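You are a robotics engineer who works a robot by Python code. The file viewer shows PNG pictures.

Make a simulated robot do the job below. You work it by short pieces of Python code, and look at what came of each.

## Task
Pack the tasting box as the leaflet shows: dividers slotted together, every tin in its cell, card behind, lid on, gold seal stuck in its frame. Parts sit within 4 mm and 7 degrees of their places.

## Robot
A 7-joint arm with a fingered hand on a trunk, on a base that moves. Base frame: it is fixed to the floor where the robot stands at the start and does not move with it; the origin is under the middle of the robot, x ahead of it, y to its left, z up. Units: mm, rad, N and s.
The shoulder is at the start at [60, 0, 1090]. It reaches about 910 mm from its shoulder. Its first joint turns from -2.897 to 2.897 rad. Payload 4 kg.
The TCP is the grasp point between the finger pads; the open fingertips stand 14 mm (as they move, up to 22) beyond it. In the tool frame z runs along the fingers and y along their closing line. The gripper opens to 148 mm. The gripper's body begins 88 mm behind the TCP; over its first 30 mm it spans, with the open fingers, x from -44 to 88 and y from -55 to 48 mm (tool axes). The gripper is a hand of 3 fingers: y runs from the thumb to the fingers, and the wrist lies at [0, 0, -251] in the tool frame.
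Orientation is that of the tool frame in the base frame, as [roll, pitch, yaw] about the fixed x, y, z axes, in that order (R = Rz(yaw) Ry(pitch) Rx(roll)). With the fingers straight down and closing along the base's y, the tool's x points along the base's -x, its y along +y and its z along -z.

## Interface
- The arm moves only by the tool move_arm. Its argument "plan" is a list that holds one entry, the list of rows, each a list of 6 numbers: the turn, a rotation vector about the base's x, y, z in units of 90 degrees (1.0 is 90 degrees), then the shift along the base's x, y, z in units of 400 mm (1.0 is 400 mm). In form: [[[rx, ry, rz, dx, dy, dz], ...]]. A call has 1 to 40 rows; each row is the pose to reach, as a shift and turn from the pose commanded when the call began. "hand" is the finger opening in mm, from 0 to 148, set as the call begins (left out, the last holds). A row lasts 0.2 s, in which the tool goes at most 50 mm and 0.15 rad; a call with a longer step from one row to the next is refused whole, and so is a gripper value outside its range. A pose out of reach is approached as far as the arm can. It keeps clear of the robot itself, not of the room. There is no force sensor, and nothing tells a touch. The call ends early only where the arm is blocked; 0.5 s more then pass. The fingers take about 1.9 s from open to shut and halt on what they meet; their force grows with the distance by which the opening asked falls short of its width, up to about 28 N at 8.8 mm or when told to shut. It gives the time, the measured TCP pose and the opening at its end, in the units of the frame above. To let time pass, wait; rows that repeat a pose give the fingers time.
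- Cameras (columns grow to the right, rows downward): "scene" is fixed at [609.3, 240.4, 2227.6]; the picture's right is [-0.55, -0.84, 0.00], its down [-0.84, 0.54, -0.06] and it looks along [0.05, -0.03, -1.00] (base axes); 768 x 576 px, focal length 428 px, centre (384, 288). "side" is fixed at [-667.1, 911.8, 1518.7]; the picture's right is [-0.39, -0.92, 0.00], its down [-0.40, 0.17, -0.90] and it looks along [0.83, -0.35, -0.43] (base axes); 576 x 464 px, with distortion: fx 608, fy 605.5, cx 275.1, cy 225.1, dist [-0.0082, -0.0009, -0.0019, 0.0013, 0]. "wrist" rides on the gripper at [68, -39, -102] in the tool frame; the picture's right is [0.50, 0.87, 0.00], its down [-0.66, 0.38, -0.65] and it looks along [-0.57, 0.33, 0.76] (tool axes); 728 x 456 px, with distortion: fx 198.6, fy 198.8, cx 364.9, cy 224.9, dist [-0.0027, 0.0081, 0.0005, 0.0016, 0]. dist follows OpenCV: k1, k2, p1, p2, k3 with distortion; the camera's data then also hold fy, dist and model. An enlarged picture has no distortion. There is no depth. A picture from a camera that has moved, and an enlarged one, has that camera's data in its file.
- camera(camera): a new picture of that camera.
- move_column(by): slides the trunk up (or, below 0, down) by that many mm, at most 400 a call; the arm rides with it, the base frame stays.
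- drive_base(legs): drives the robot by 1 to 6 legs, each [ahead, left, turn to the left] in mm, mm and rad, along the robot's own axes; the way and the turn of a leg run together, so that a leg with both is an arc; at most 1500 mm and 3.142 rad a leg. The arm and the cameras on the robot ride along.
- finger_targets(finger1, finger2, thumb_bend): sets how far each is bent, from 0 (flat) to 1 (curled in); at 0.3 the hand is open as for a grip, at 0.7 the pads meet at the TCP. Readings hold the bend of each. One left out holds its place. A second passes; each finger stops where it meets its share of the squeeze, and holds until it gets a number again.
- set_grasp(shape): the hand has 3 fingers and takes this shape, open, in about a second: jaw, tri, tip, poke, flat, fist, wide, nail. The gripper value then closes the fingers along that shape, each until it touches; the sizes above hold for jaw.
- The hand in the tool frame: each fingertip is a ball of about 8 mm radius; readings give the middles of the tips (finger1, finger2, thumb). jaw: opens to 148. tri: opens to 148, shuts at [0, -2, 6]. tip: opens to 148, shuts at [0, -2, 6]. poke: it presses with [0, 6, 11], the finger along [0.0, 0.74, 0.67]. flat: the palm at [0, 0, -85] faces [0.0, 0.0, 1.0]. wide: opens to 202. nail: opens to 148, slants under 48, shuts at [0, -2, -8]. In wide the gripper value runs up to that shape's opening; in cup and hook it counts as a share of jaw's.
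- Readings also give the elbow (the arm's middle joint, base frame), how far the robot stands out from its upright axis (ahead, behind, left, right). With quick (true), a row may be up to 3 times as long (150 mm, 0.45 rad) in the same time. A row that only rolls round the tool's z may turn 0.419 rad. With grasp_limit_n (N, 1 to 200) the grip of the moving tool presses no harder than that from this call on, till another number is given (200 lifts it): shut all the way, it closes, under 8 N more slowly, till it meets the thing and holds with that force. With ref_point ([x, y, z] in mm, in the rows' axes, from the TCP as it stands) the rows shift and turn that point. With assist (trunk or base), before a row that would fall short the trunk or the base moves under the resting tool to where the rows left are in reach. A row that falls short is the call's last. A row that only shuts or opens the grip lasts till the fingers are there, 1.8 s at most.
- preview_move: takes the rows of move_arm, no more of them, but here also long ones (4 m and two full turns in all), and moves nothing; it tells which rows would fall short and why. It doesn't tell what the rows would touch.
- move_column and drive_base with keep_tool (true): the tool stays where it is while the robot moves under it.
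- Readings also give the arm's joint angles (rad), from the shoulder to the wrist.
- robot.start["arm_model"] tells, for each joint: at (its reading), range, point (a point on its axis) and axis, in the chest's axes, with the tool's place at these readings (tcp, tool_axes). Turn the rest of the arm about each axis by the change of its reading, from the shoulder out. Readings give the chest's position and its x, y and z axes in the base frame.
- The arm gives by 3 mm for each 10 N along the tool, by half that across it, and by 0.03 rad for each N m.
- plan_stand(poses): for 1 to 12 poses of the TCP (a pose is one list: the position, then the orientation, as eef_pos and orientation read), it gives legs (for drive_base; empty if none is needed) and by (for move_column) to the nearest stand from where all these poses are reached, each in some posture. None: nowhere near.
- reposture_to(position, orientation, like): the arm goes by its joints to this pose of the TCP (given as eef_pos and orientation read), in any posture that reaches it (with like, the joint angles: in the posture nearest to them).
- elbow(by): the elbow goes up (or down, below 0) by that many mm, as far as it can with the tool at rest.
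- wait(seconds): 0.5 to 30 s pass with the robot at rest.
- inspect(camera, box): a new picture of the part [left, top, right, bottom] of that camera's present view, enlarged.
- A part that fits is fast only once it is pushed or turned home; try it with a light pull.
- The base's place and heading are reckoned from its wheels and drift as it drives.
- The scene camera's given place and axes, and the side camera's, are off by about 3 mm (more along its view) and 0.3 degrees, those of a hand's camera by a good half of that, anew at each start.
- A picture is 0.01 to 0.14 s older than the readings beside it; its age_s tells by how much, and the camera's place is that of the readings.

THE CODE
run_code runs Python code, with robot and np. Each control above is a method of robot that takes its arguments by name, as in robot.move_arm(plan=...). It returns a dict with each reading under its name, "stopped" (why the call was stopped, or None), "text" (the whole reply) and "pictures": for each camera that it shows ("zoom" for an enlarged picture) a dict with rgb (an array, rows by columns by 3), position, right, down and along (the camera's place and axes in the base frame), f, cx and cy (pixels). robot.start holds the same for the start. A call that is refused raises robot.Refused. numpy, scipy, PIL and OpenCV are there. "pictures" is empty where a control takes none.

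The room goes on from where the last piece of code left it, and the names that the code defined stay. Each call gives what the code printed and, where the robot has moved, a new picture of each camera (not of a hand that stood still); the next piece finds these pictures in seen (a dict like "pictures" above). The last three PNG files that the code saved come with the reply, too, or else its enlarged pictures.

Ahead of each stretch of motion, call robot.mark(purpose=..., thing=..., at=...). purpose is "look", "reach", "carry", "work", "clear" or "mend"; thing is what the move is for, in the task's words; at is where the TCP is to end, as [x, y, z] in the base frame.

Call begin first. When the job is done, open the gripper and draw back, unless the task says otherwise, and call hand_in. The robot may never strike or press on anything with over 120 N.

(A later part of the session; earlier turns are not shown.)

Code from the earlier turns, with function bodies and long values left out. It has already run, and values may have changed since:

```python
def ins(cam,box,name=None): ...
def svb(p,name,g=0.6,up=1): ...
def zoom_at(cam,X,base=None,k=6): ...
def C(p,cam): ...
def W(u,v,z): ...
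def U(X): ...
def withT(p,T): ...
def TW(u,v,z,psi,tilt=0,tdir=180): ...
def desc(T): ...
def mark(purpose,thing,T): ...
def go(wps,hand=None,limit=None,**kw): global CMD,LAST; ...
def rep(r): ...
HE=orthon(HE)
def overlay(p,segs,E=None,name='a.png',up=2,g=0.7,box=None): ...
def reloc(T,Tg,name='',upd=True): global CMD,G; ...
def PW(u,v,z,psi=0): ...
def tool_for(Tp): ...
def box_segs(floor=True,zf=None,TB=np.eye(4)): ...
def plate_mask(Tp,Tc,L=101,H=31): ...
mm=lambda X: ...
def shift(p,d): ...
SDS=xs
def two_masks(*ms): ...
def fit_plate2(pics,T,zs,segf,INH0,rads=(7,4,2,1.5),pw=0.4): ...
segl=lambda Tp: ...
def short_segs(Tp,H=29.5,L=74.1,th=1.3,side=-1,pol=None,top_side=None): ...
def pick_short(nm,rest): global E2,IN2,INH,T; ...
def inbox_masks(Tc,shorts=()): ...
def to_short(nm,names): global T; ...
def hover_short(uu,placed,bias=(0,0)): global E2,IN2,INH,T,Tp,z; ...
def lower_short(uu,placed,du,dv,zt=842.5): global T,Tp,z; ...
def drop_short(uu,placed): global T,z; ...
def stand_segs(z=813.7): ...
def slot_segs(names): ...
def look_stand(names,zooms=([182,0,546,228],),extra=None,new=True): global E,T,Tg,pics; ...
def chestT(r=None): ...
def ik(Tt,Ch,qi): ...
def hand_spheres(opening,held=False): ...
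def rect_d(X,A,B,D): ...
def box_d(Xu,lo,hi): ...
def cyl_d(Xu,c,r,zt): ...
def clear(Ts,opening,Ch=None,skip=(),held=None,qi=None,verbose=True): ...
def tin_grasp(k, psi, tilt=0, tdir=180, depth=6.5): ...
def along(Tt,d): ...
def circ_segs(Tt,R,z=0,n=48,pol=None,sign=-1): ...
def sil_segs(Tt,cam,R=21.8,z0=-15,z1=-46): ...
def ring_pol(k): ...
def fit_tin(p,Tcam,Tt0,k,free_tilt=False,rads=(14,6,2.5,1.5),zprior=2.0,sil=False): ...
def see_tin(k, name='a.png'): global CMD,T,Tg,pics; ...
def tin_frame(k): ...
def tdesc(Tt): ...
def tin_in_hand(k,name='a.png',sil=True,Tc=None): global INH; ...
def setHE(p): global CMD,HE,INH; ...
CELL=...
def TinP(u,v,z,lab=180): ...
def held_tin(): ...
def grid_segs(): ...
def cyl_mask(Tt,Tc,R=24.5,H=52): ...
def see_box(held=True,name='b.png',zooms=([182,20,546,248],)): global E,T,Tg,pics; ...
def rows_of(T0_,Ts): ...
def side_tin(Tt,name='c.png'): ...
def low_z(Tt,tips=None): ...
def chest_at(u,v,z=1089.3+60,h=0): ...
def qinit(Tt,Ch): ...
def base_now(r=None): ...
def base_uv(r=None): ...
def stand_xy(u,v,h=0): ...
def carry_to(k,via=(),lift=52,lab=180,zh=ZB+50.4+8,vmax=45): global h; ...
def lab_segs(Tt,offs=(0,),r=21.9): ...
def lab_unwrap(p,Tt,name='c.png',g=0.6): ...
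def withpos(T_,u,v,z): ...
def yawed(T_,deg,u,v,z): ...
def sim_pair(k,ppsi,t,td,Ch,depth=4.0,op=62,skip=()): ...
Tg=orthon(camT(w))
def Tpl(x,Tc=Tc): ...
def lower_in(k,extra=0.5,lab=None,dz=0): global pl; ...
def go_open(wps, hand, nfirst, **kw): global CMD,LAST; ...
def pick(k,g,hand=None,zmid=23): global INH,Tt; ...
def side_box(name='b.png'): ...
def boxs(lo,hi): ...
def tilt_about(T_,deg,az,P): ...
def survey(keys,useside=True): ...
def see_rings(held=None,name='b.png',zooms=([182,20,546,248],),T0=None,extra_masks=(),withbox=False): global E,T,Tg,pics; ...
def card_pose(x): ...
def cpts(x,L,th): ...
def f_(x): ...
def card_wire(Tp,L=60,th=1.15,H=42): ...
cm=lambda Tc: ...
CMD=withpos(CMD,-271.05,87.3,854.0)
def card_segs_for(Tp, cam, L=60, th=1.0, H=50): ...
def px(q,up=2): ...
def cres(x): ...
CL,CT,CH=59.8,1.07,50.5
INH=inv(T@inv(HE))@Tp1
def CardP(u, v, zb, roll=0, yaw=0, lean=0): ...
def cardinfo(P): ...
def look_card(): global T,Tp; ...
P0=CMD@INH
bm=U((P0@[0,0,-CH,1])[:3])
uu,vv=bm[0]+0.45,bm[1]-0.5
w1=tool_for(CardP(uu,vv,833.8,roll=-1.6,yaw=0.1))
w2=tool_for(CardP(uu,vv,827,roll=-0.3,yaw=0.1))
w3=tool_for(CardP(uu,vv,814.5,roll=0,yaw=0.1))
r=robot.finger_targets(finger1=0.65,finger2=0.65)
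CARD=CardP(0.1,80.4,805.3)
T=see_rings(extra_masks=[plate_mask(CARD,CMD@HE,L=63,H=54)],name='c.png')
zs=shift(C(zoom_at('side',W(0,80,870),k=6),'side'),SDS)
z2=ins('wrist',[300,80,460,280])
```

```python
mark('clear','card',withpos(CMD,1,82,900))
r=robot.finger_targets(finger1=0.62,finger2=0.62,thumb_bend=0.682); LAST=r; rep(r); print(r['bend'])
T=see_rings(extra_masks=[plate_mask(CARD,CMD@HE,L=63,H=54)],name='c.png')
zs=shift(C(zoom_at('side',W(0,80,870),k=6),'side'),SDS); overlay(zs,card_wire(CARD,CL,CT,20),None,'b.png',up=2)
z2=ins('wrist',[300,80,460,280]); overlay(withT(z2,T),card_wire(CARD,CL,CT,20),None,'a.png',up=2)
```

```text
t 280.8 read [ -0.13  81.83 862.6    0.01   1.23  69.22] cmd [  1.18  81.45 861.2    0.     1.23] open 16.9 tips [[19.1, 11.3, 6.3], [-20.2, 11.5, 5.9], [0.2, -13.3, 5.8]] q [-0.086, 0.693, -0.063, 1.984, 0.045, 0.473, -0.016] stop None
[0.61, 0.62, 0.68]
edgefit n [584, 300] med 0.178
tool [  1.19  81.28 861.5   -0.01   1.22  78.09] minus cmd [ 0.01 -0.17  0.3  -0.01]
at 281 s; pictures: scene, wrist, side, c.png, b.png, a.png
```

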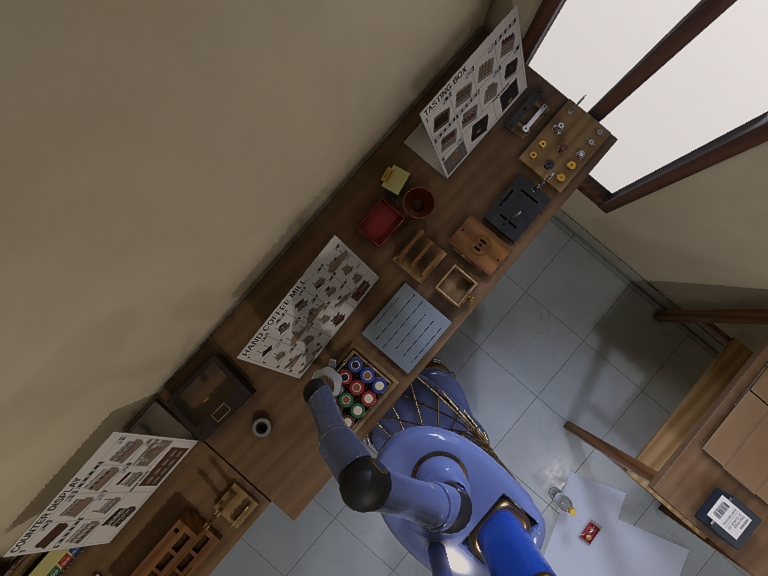

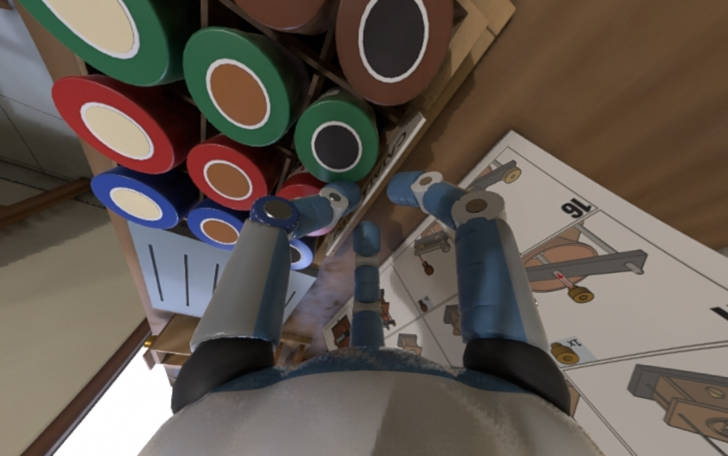

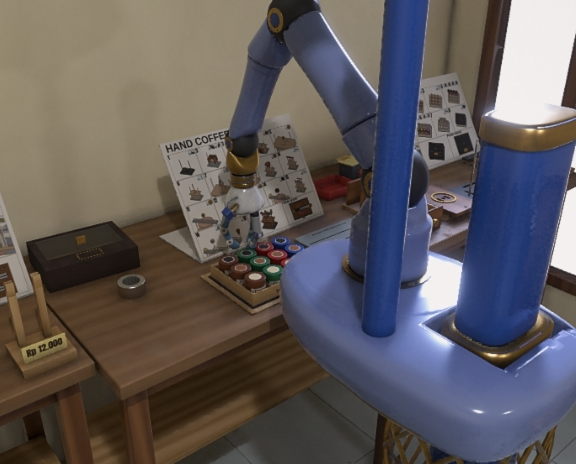

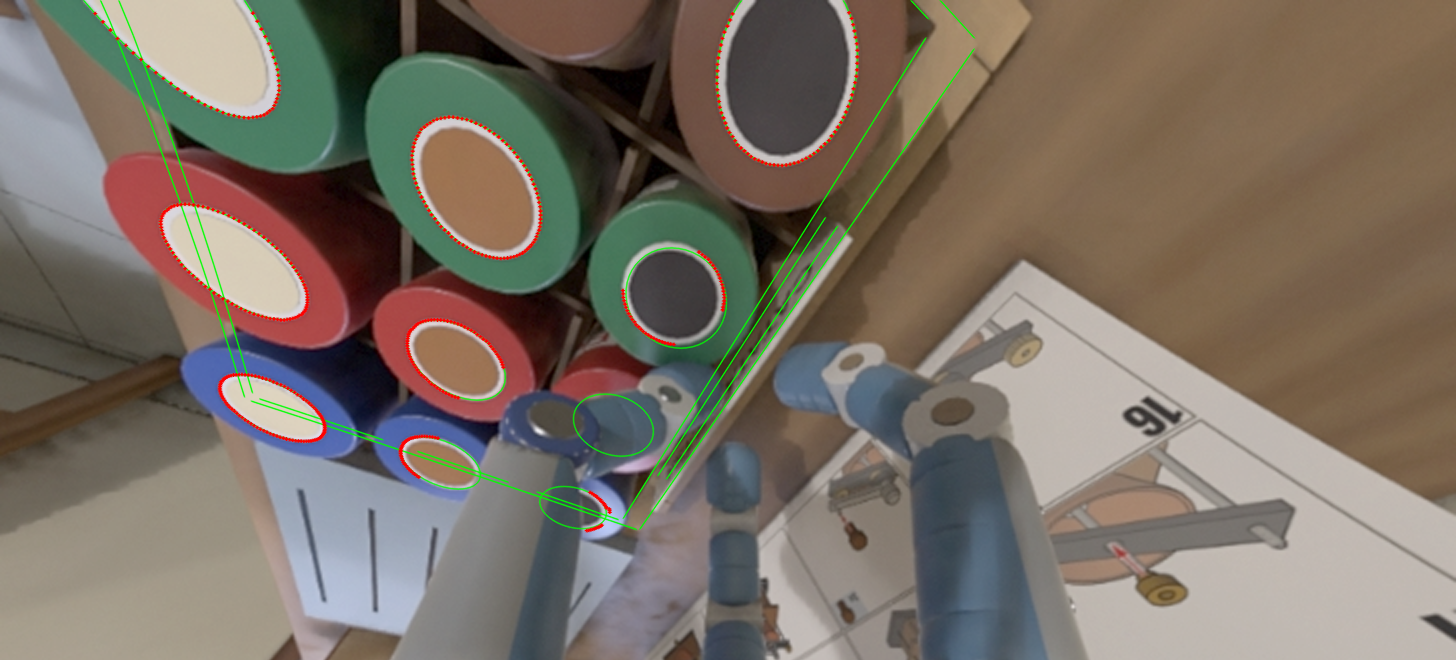

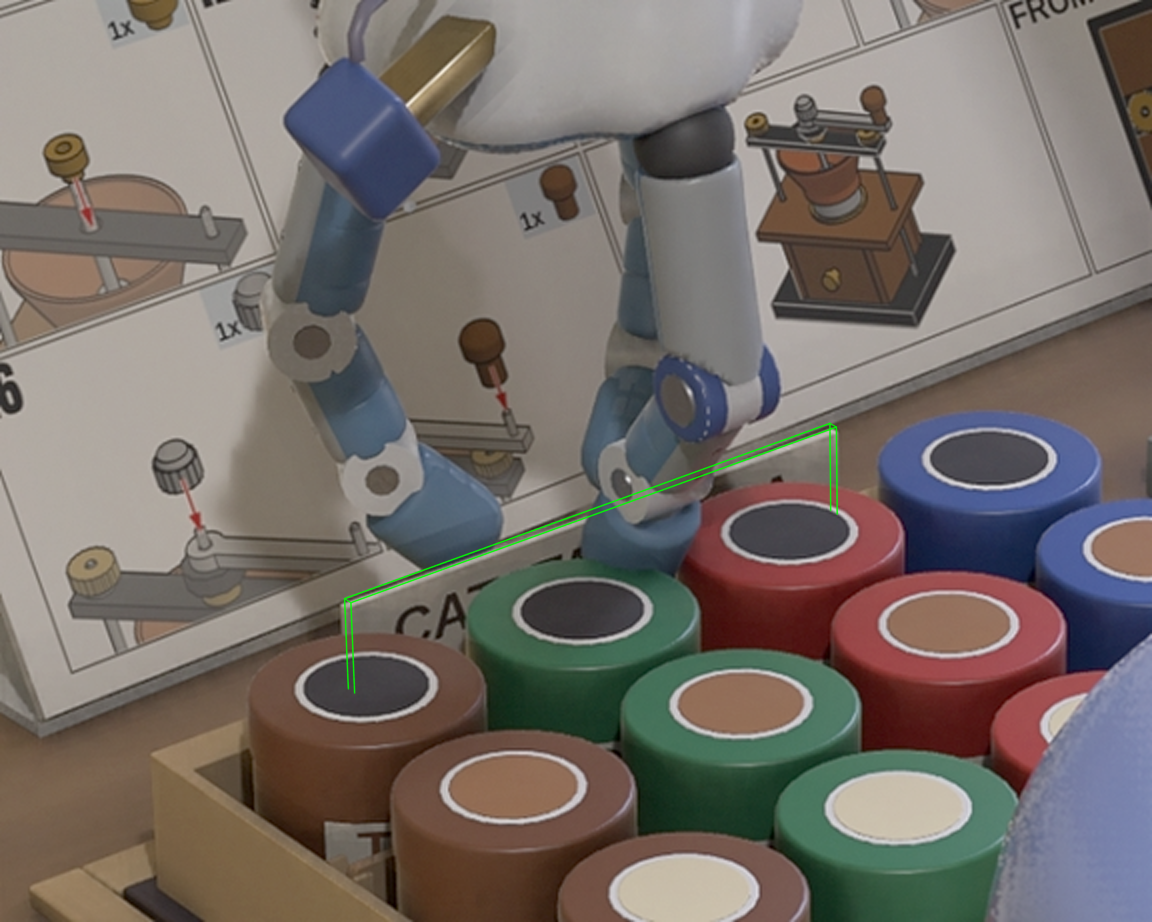

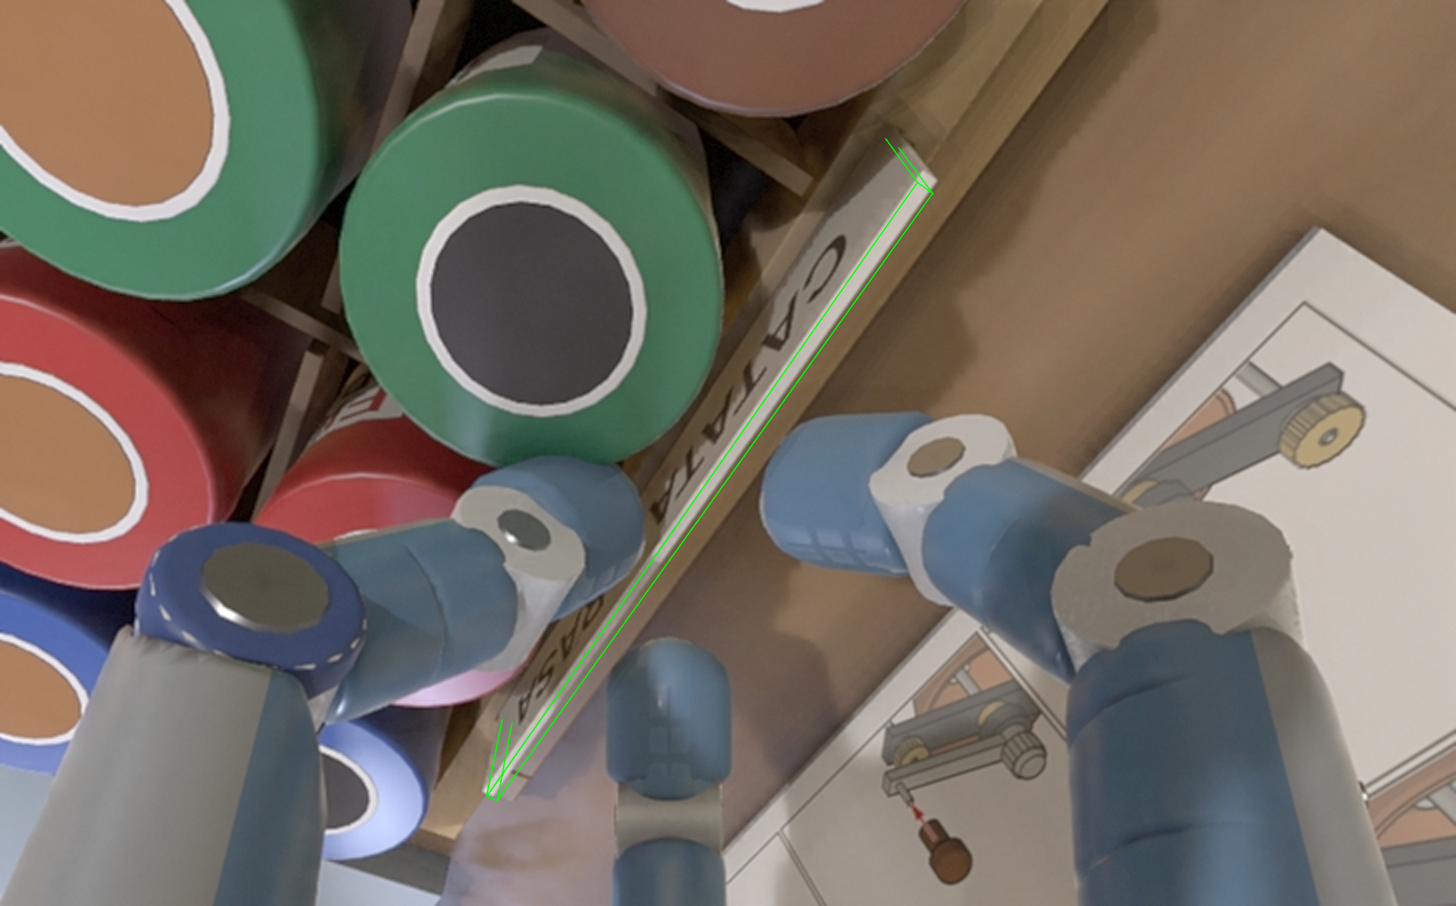

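```python
reloc(T,Tg,'card released')
up=TW(8,84,912,-3)
mark('clear','card',up)
r=go([(withpos(CMD,1.2,82,880),14),(up,25)],blend=8)
print(r['bend'])
T=see_rings(name='c.png')
SV3,za=survey(list(CELL))
zs=shift(C(zoom_at('side',W(0,40,860),k=5),'side'),SDS); overlay(zs,card_wire(CARD,CL,CT,20),None,'b.png',up=2)
overlay(za,card_wire(CARD,CL,CT,20)+box_segs(False),None,'a.png',up=2)
```

```text
vision [  1.19  81.28 861.5   -0.01   1.22  78.09] | minus cmd [ 0.01 -0.17  0.3  -0.01]
t 281.9 read [  7.    84.11 912.36  -3.03   0.35 -98.67] cmd [  8.  84. 912.  -3.   0.] open 15.7 tips [[19.1, 11.3, 6.3], [-19.4, 11.2, 5.5], [0.3, -11.5, 6.3]] q [-0.086, 0.574, -0.063, 1.986, 0.07, 0.583, 0.016] stop None
[0.62, 0.62, 0.68]
edgefit n [725, 541] med 0.17
tool [   8.07   83.62  911.59   -3.02    0.28 -132.61] minus cmd [ 0.07 -0.38 -0.41 -0.02]
brD [-0.86  1.23 -0.7 ] [8, 96] 0.2
brM [0.81 2.21 0.05] [35, 96] 0.15
brL [-0.65  2.6   0.05] [76, 96] 0.1
grD [-0.03 -0.17 -0.64] [29, 96] 0.24
grM [-0.44  0.89  0.08] [96, 96] 0.09
grL [1.09 2.13 0.06] [96, 96] 0.07
rdD [ 0.39 -0.56  0.08] [96, 96] 0.1
rdM [0.04 0.8  0.09] [96, 96] 0.11
rdL [1.63 0.72 0.13] [96, 39] 0.07
blD [ 0.5  -0.89  0.08] [96, 96] 0.1
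blM [ 0.37 -0.27  0.09] [96, 96] 0.09
blL [-0.12  0.34  0.35] [96, 0] 0.04
at 282 s; pictures: scene, wrist, side, c.png, b.png, a.png
```

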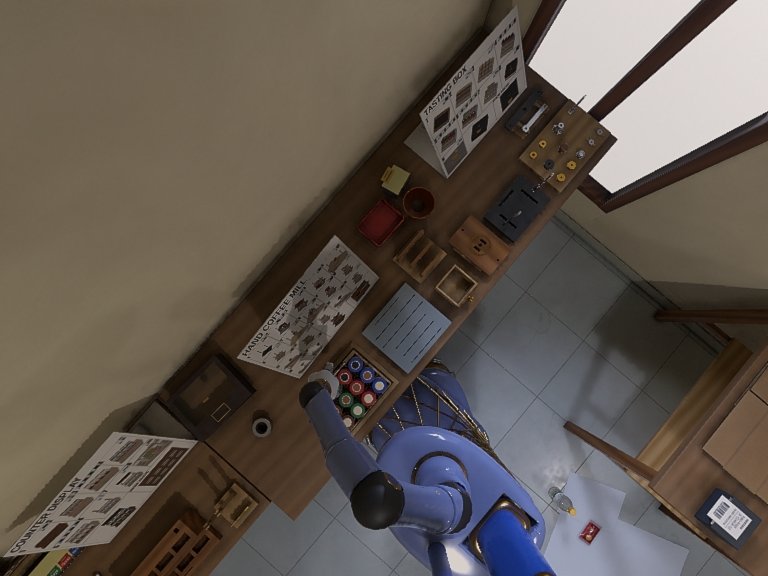

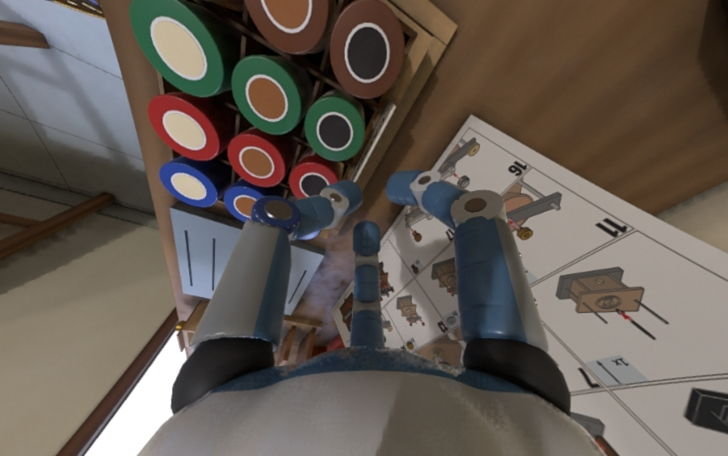

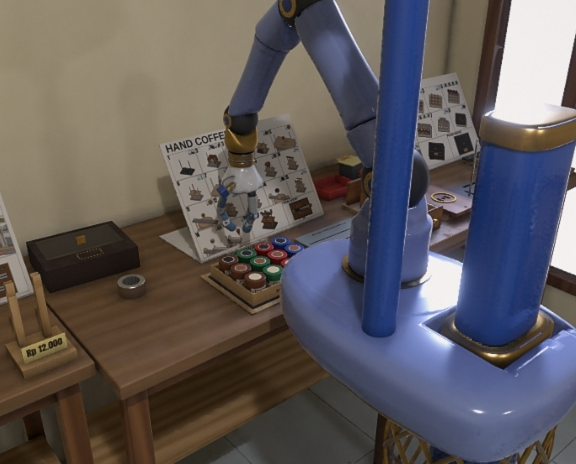

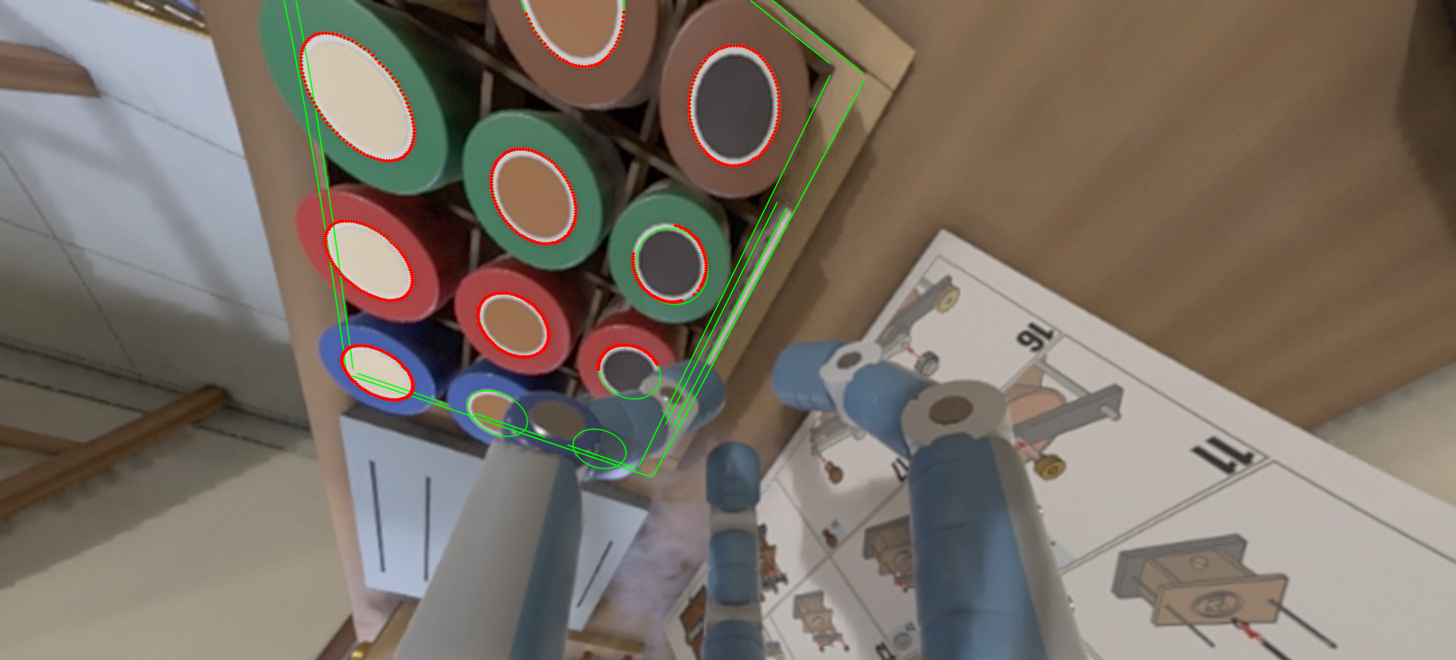

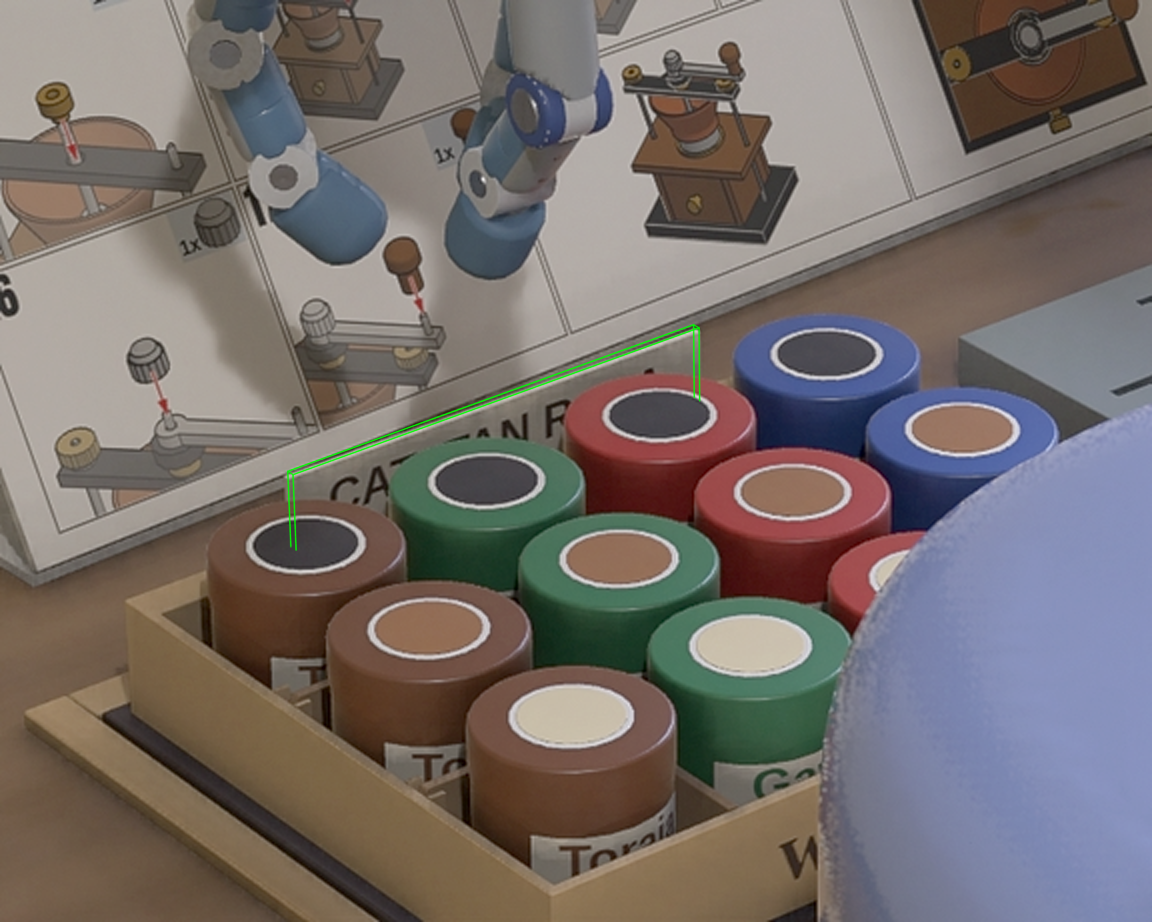

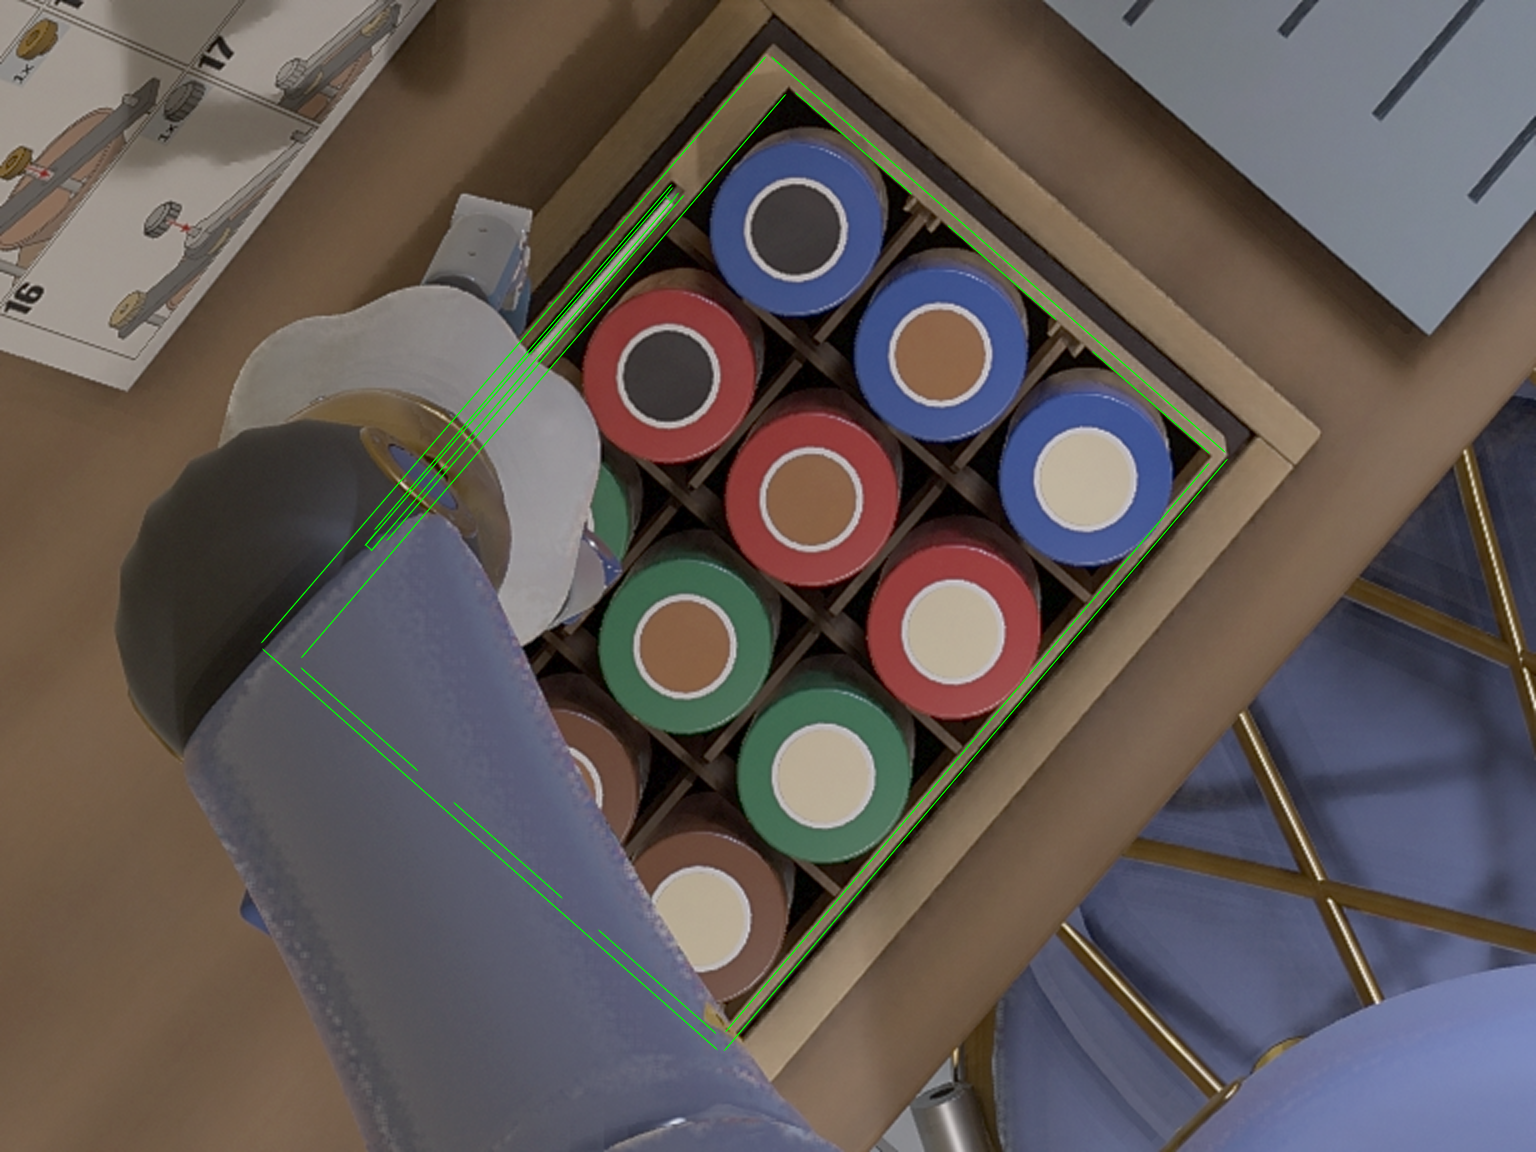

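```python
for k_,v_ in list(globals().items()):
    if isinstance(v_,dict) and 'rgb' in v_ and k_.isupper(): print(k_,v_['rgb'].shape,U(v_['position']).round(0))
za=ins('scene',[410,0,538,96]); zb=ins('scene',[410,84,538,180])
svb(za,'a.png',0.8,2); svb(zb,'b.png',0.8,2)
zc=ins('side',[405,65,501,175]); svb(zc,'c.png',0.9,2)
```

```text
L (461, 576, 3) [ 745. -951. 1519.]
R_ (461, 576, 3) [ 745. -951. 1519.]
L2 (461, 576, 3) [ 747. -954. 1520.]
R2 (461, 576, 3) [ 747. -954. 1520.]
SC (576, 768, 3) [-253.   88. 2222.]
SD (464, 576, 3) [ 747. -954. 1520.]
SIDE_CARD (461, 576, 3) [ 747. -954. 1520.]
SIDE_LID (461, 576, 3) [ 747. -954. 1520.]
SIDE_BOX (461, 576, 3) [ 747. -954. 1520.]
at 282 s; pictures: a.png, b.png, c.png
```

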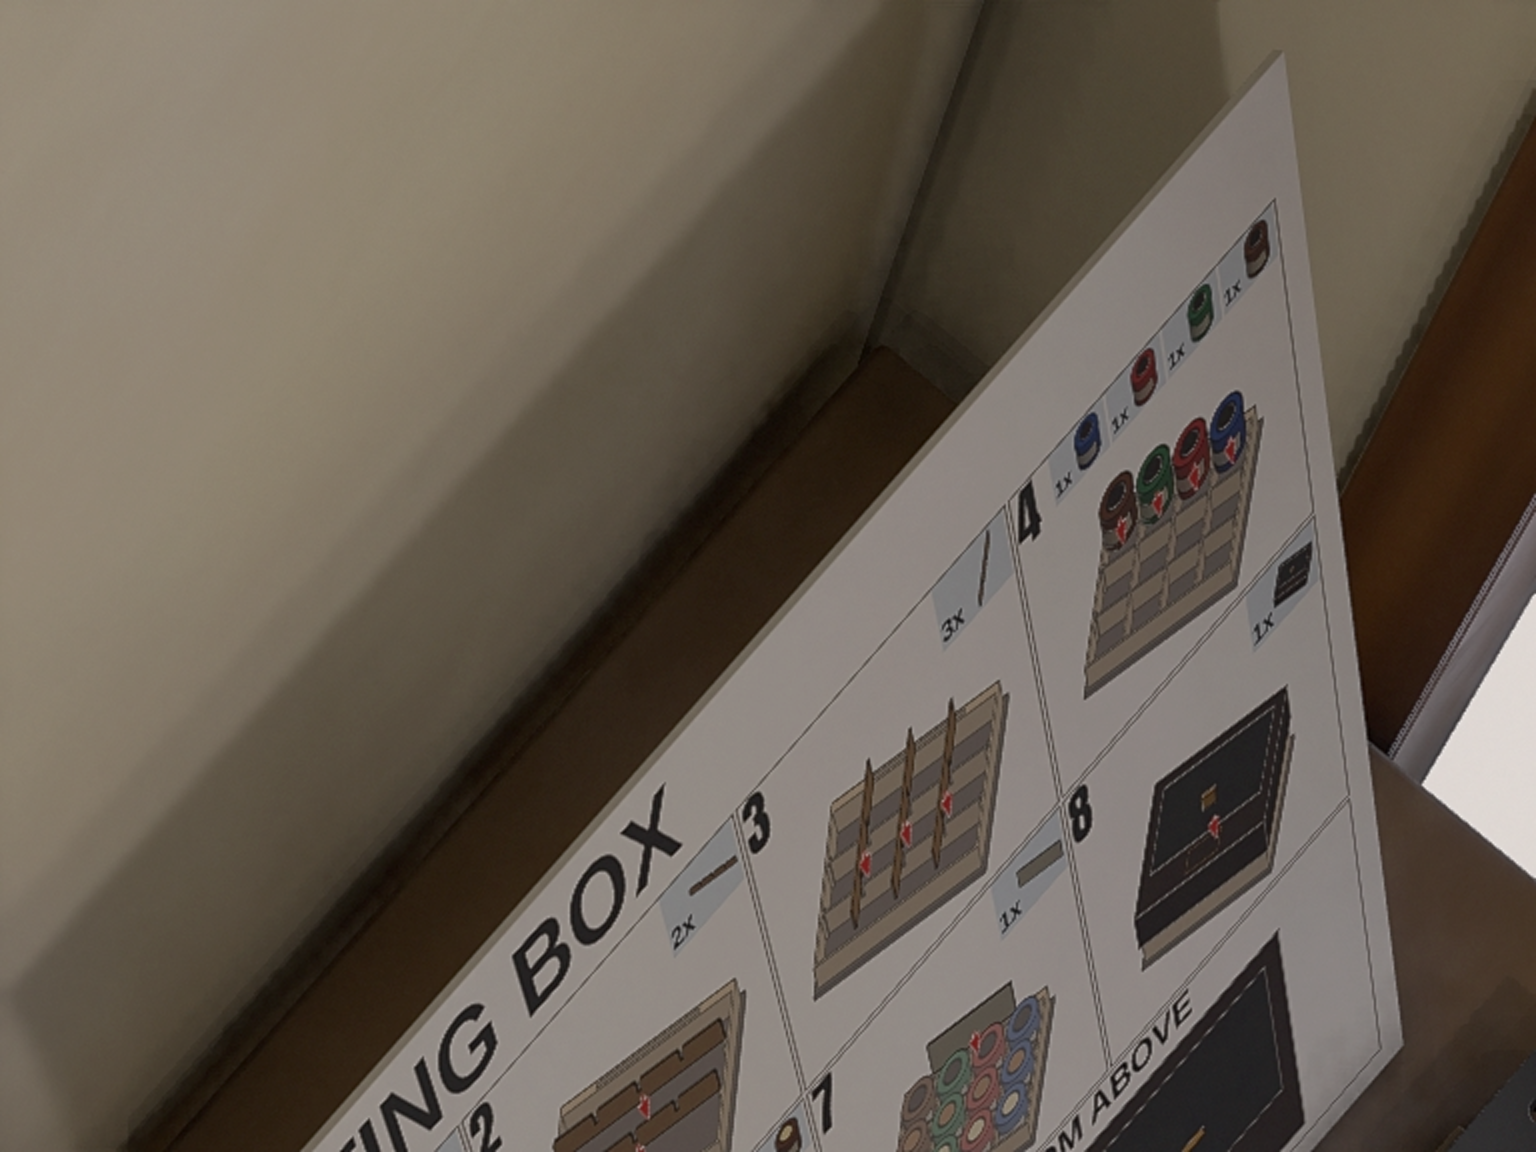

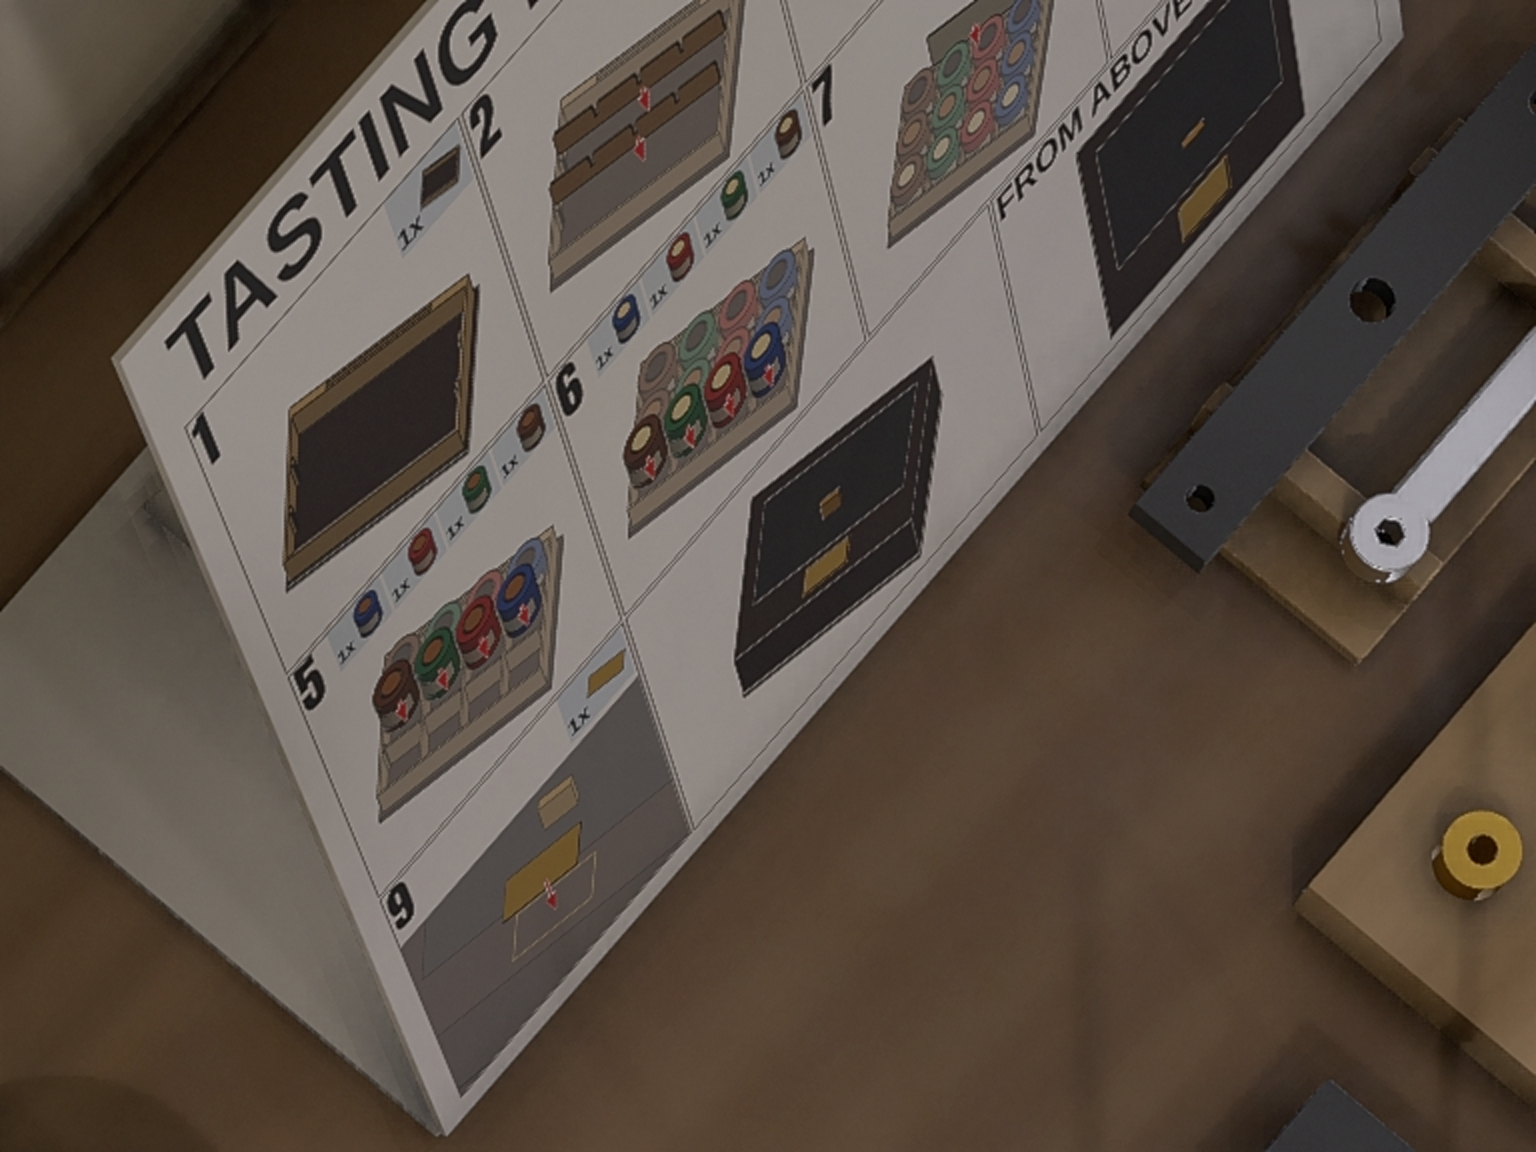

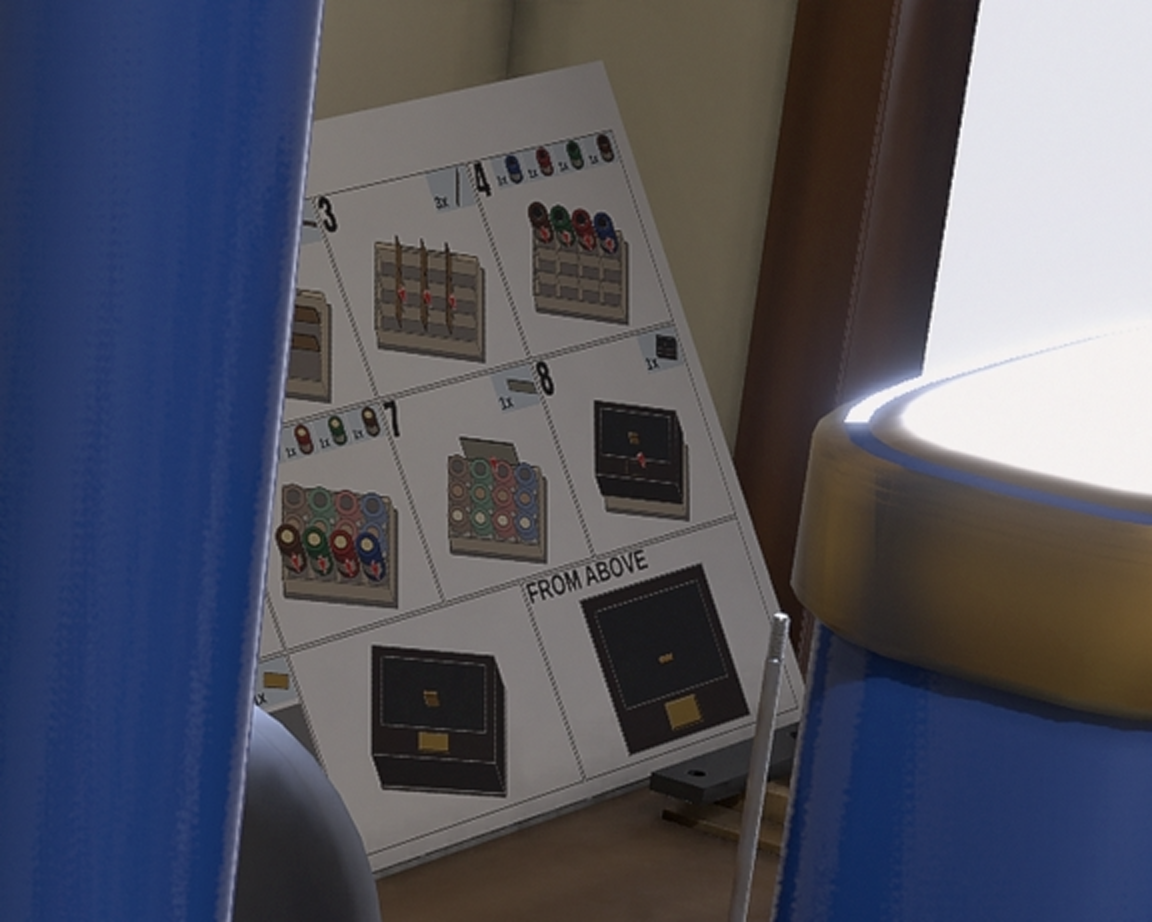

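```python
LID=PW(304.6,331.6,856.6,-5.1)
def lid_wire(P,a=106.5,b=85,h=56.6,tab=True):
    f=lambda x,y,z:(P@[x,y,z,1])[:3]; S=[]
    cs=[(-a,-b),(a,-b),(a,b),(-a,b)]
    for i in range(4):
        c,d=cs[i],cs[(i+1)%4]; S+=[(f(*c,0),f(*d,0)),(f(*c,-h),f(*d,-h)),(f(*c,0),f(*c,-h))]
    if tab:
        cs=[(-10.5,-3),(10.5,-3),(10.5,3),(-10.5,3)]
        for i in range(4):
            c,d=cs[i],cs[(i+1)%4]; S+=[(f(*c,20.8),f(*d,20.8)),(f(*c,0),f(*c,20.8))]
    return S
la=C(zoom_at('scene',W(304,331,850),k=6),'scene'); lb=shift(C(zoom_at('side',W(304,331,835),k=4.4),'side'),SDS)
overlay(la,lid_wire(LID),None,'a.png',up=2,g=0.5); overlay(lb,lid_wire(LID),None,'b.png',up=2,g=0.5); svb(lb,'c.png',0.5,2)
```

```text
at 282 s; pictures: a.png, b.png, c.png
```

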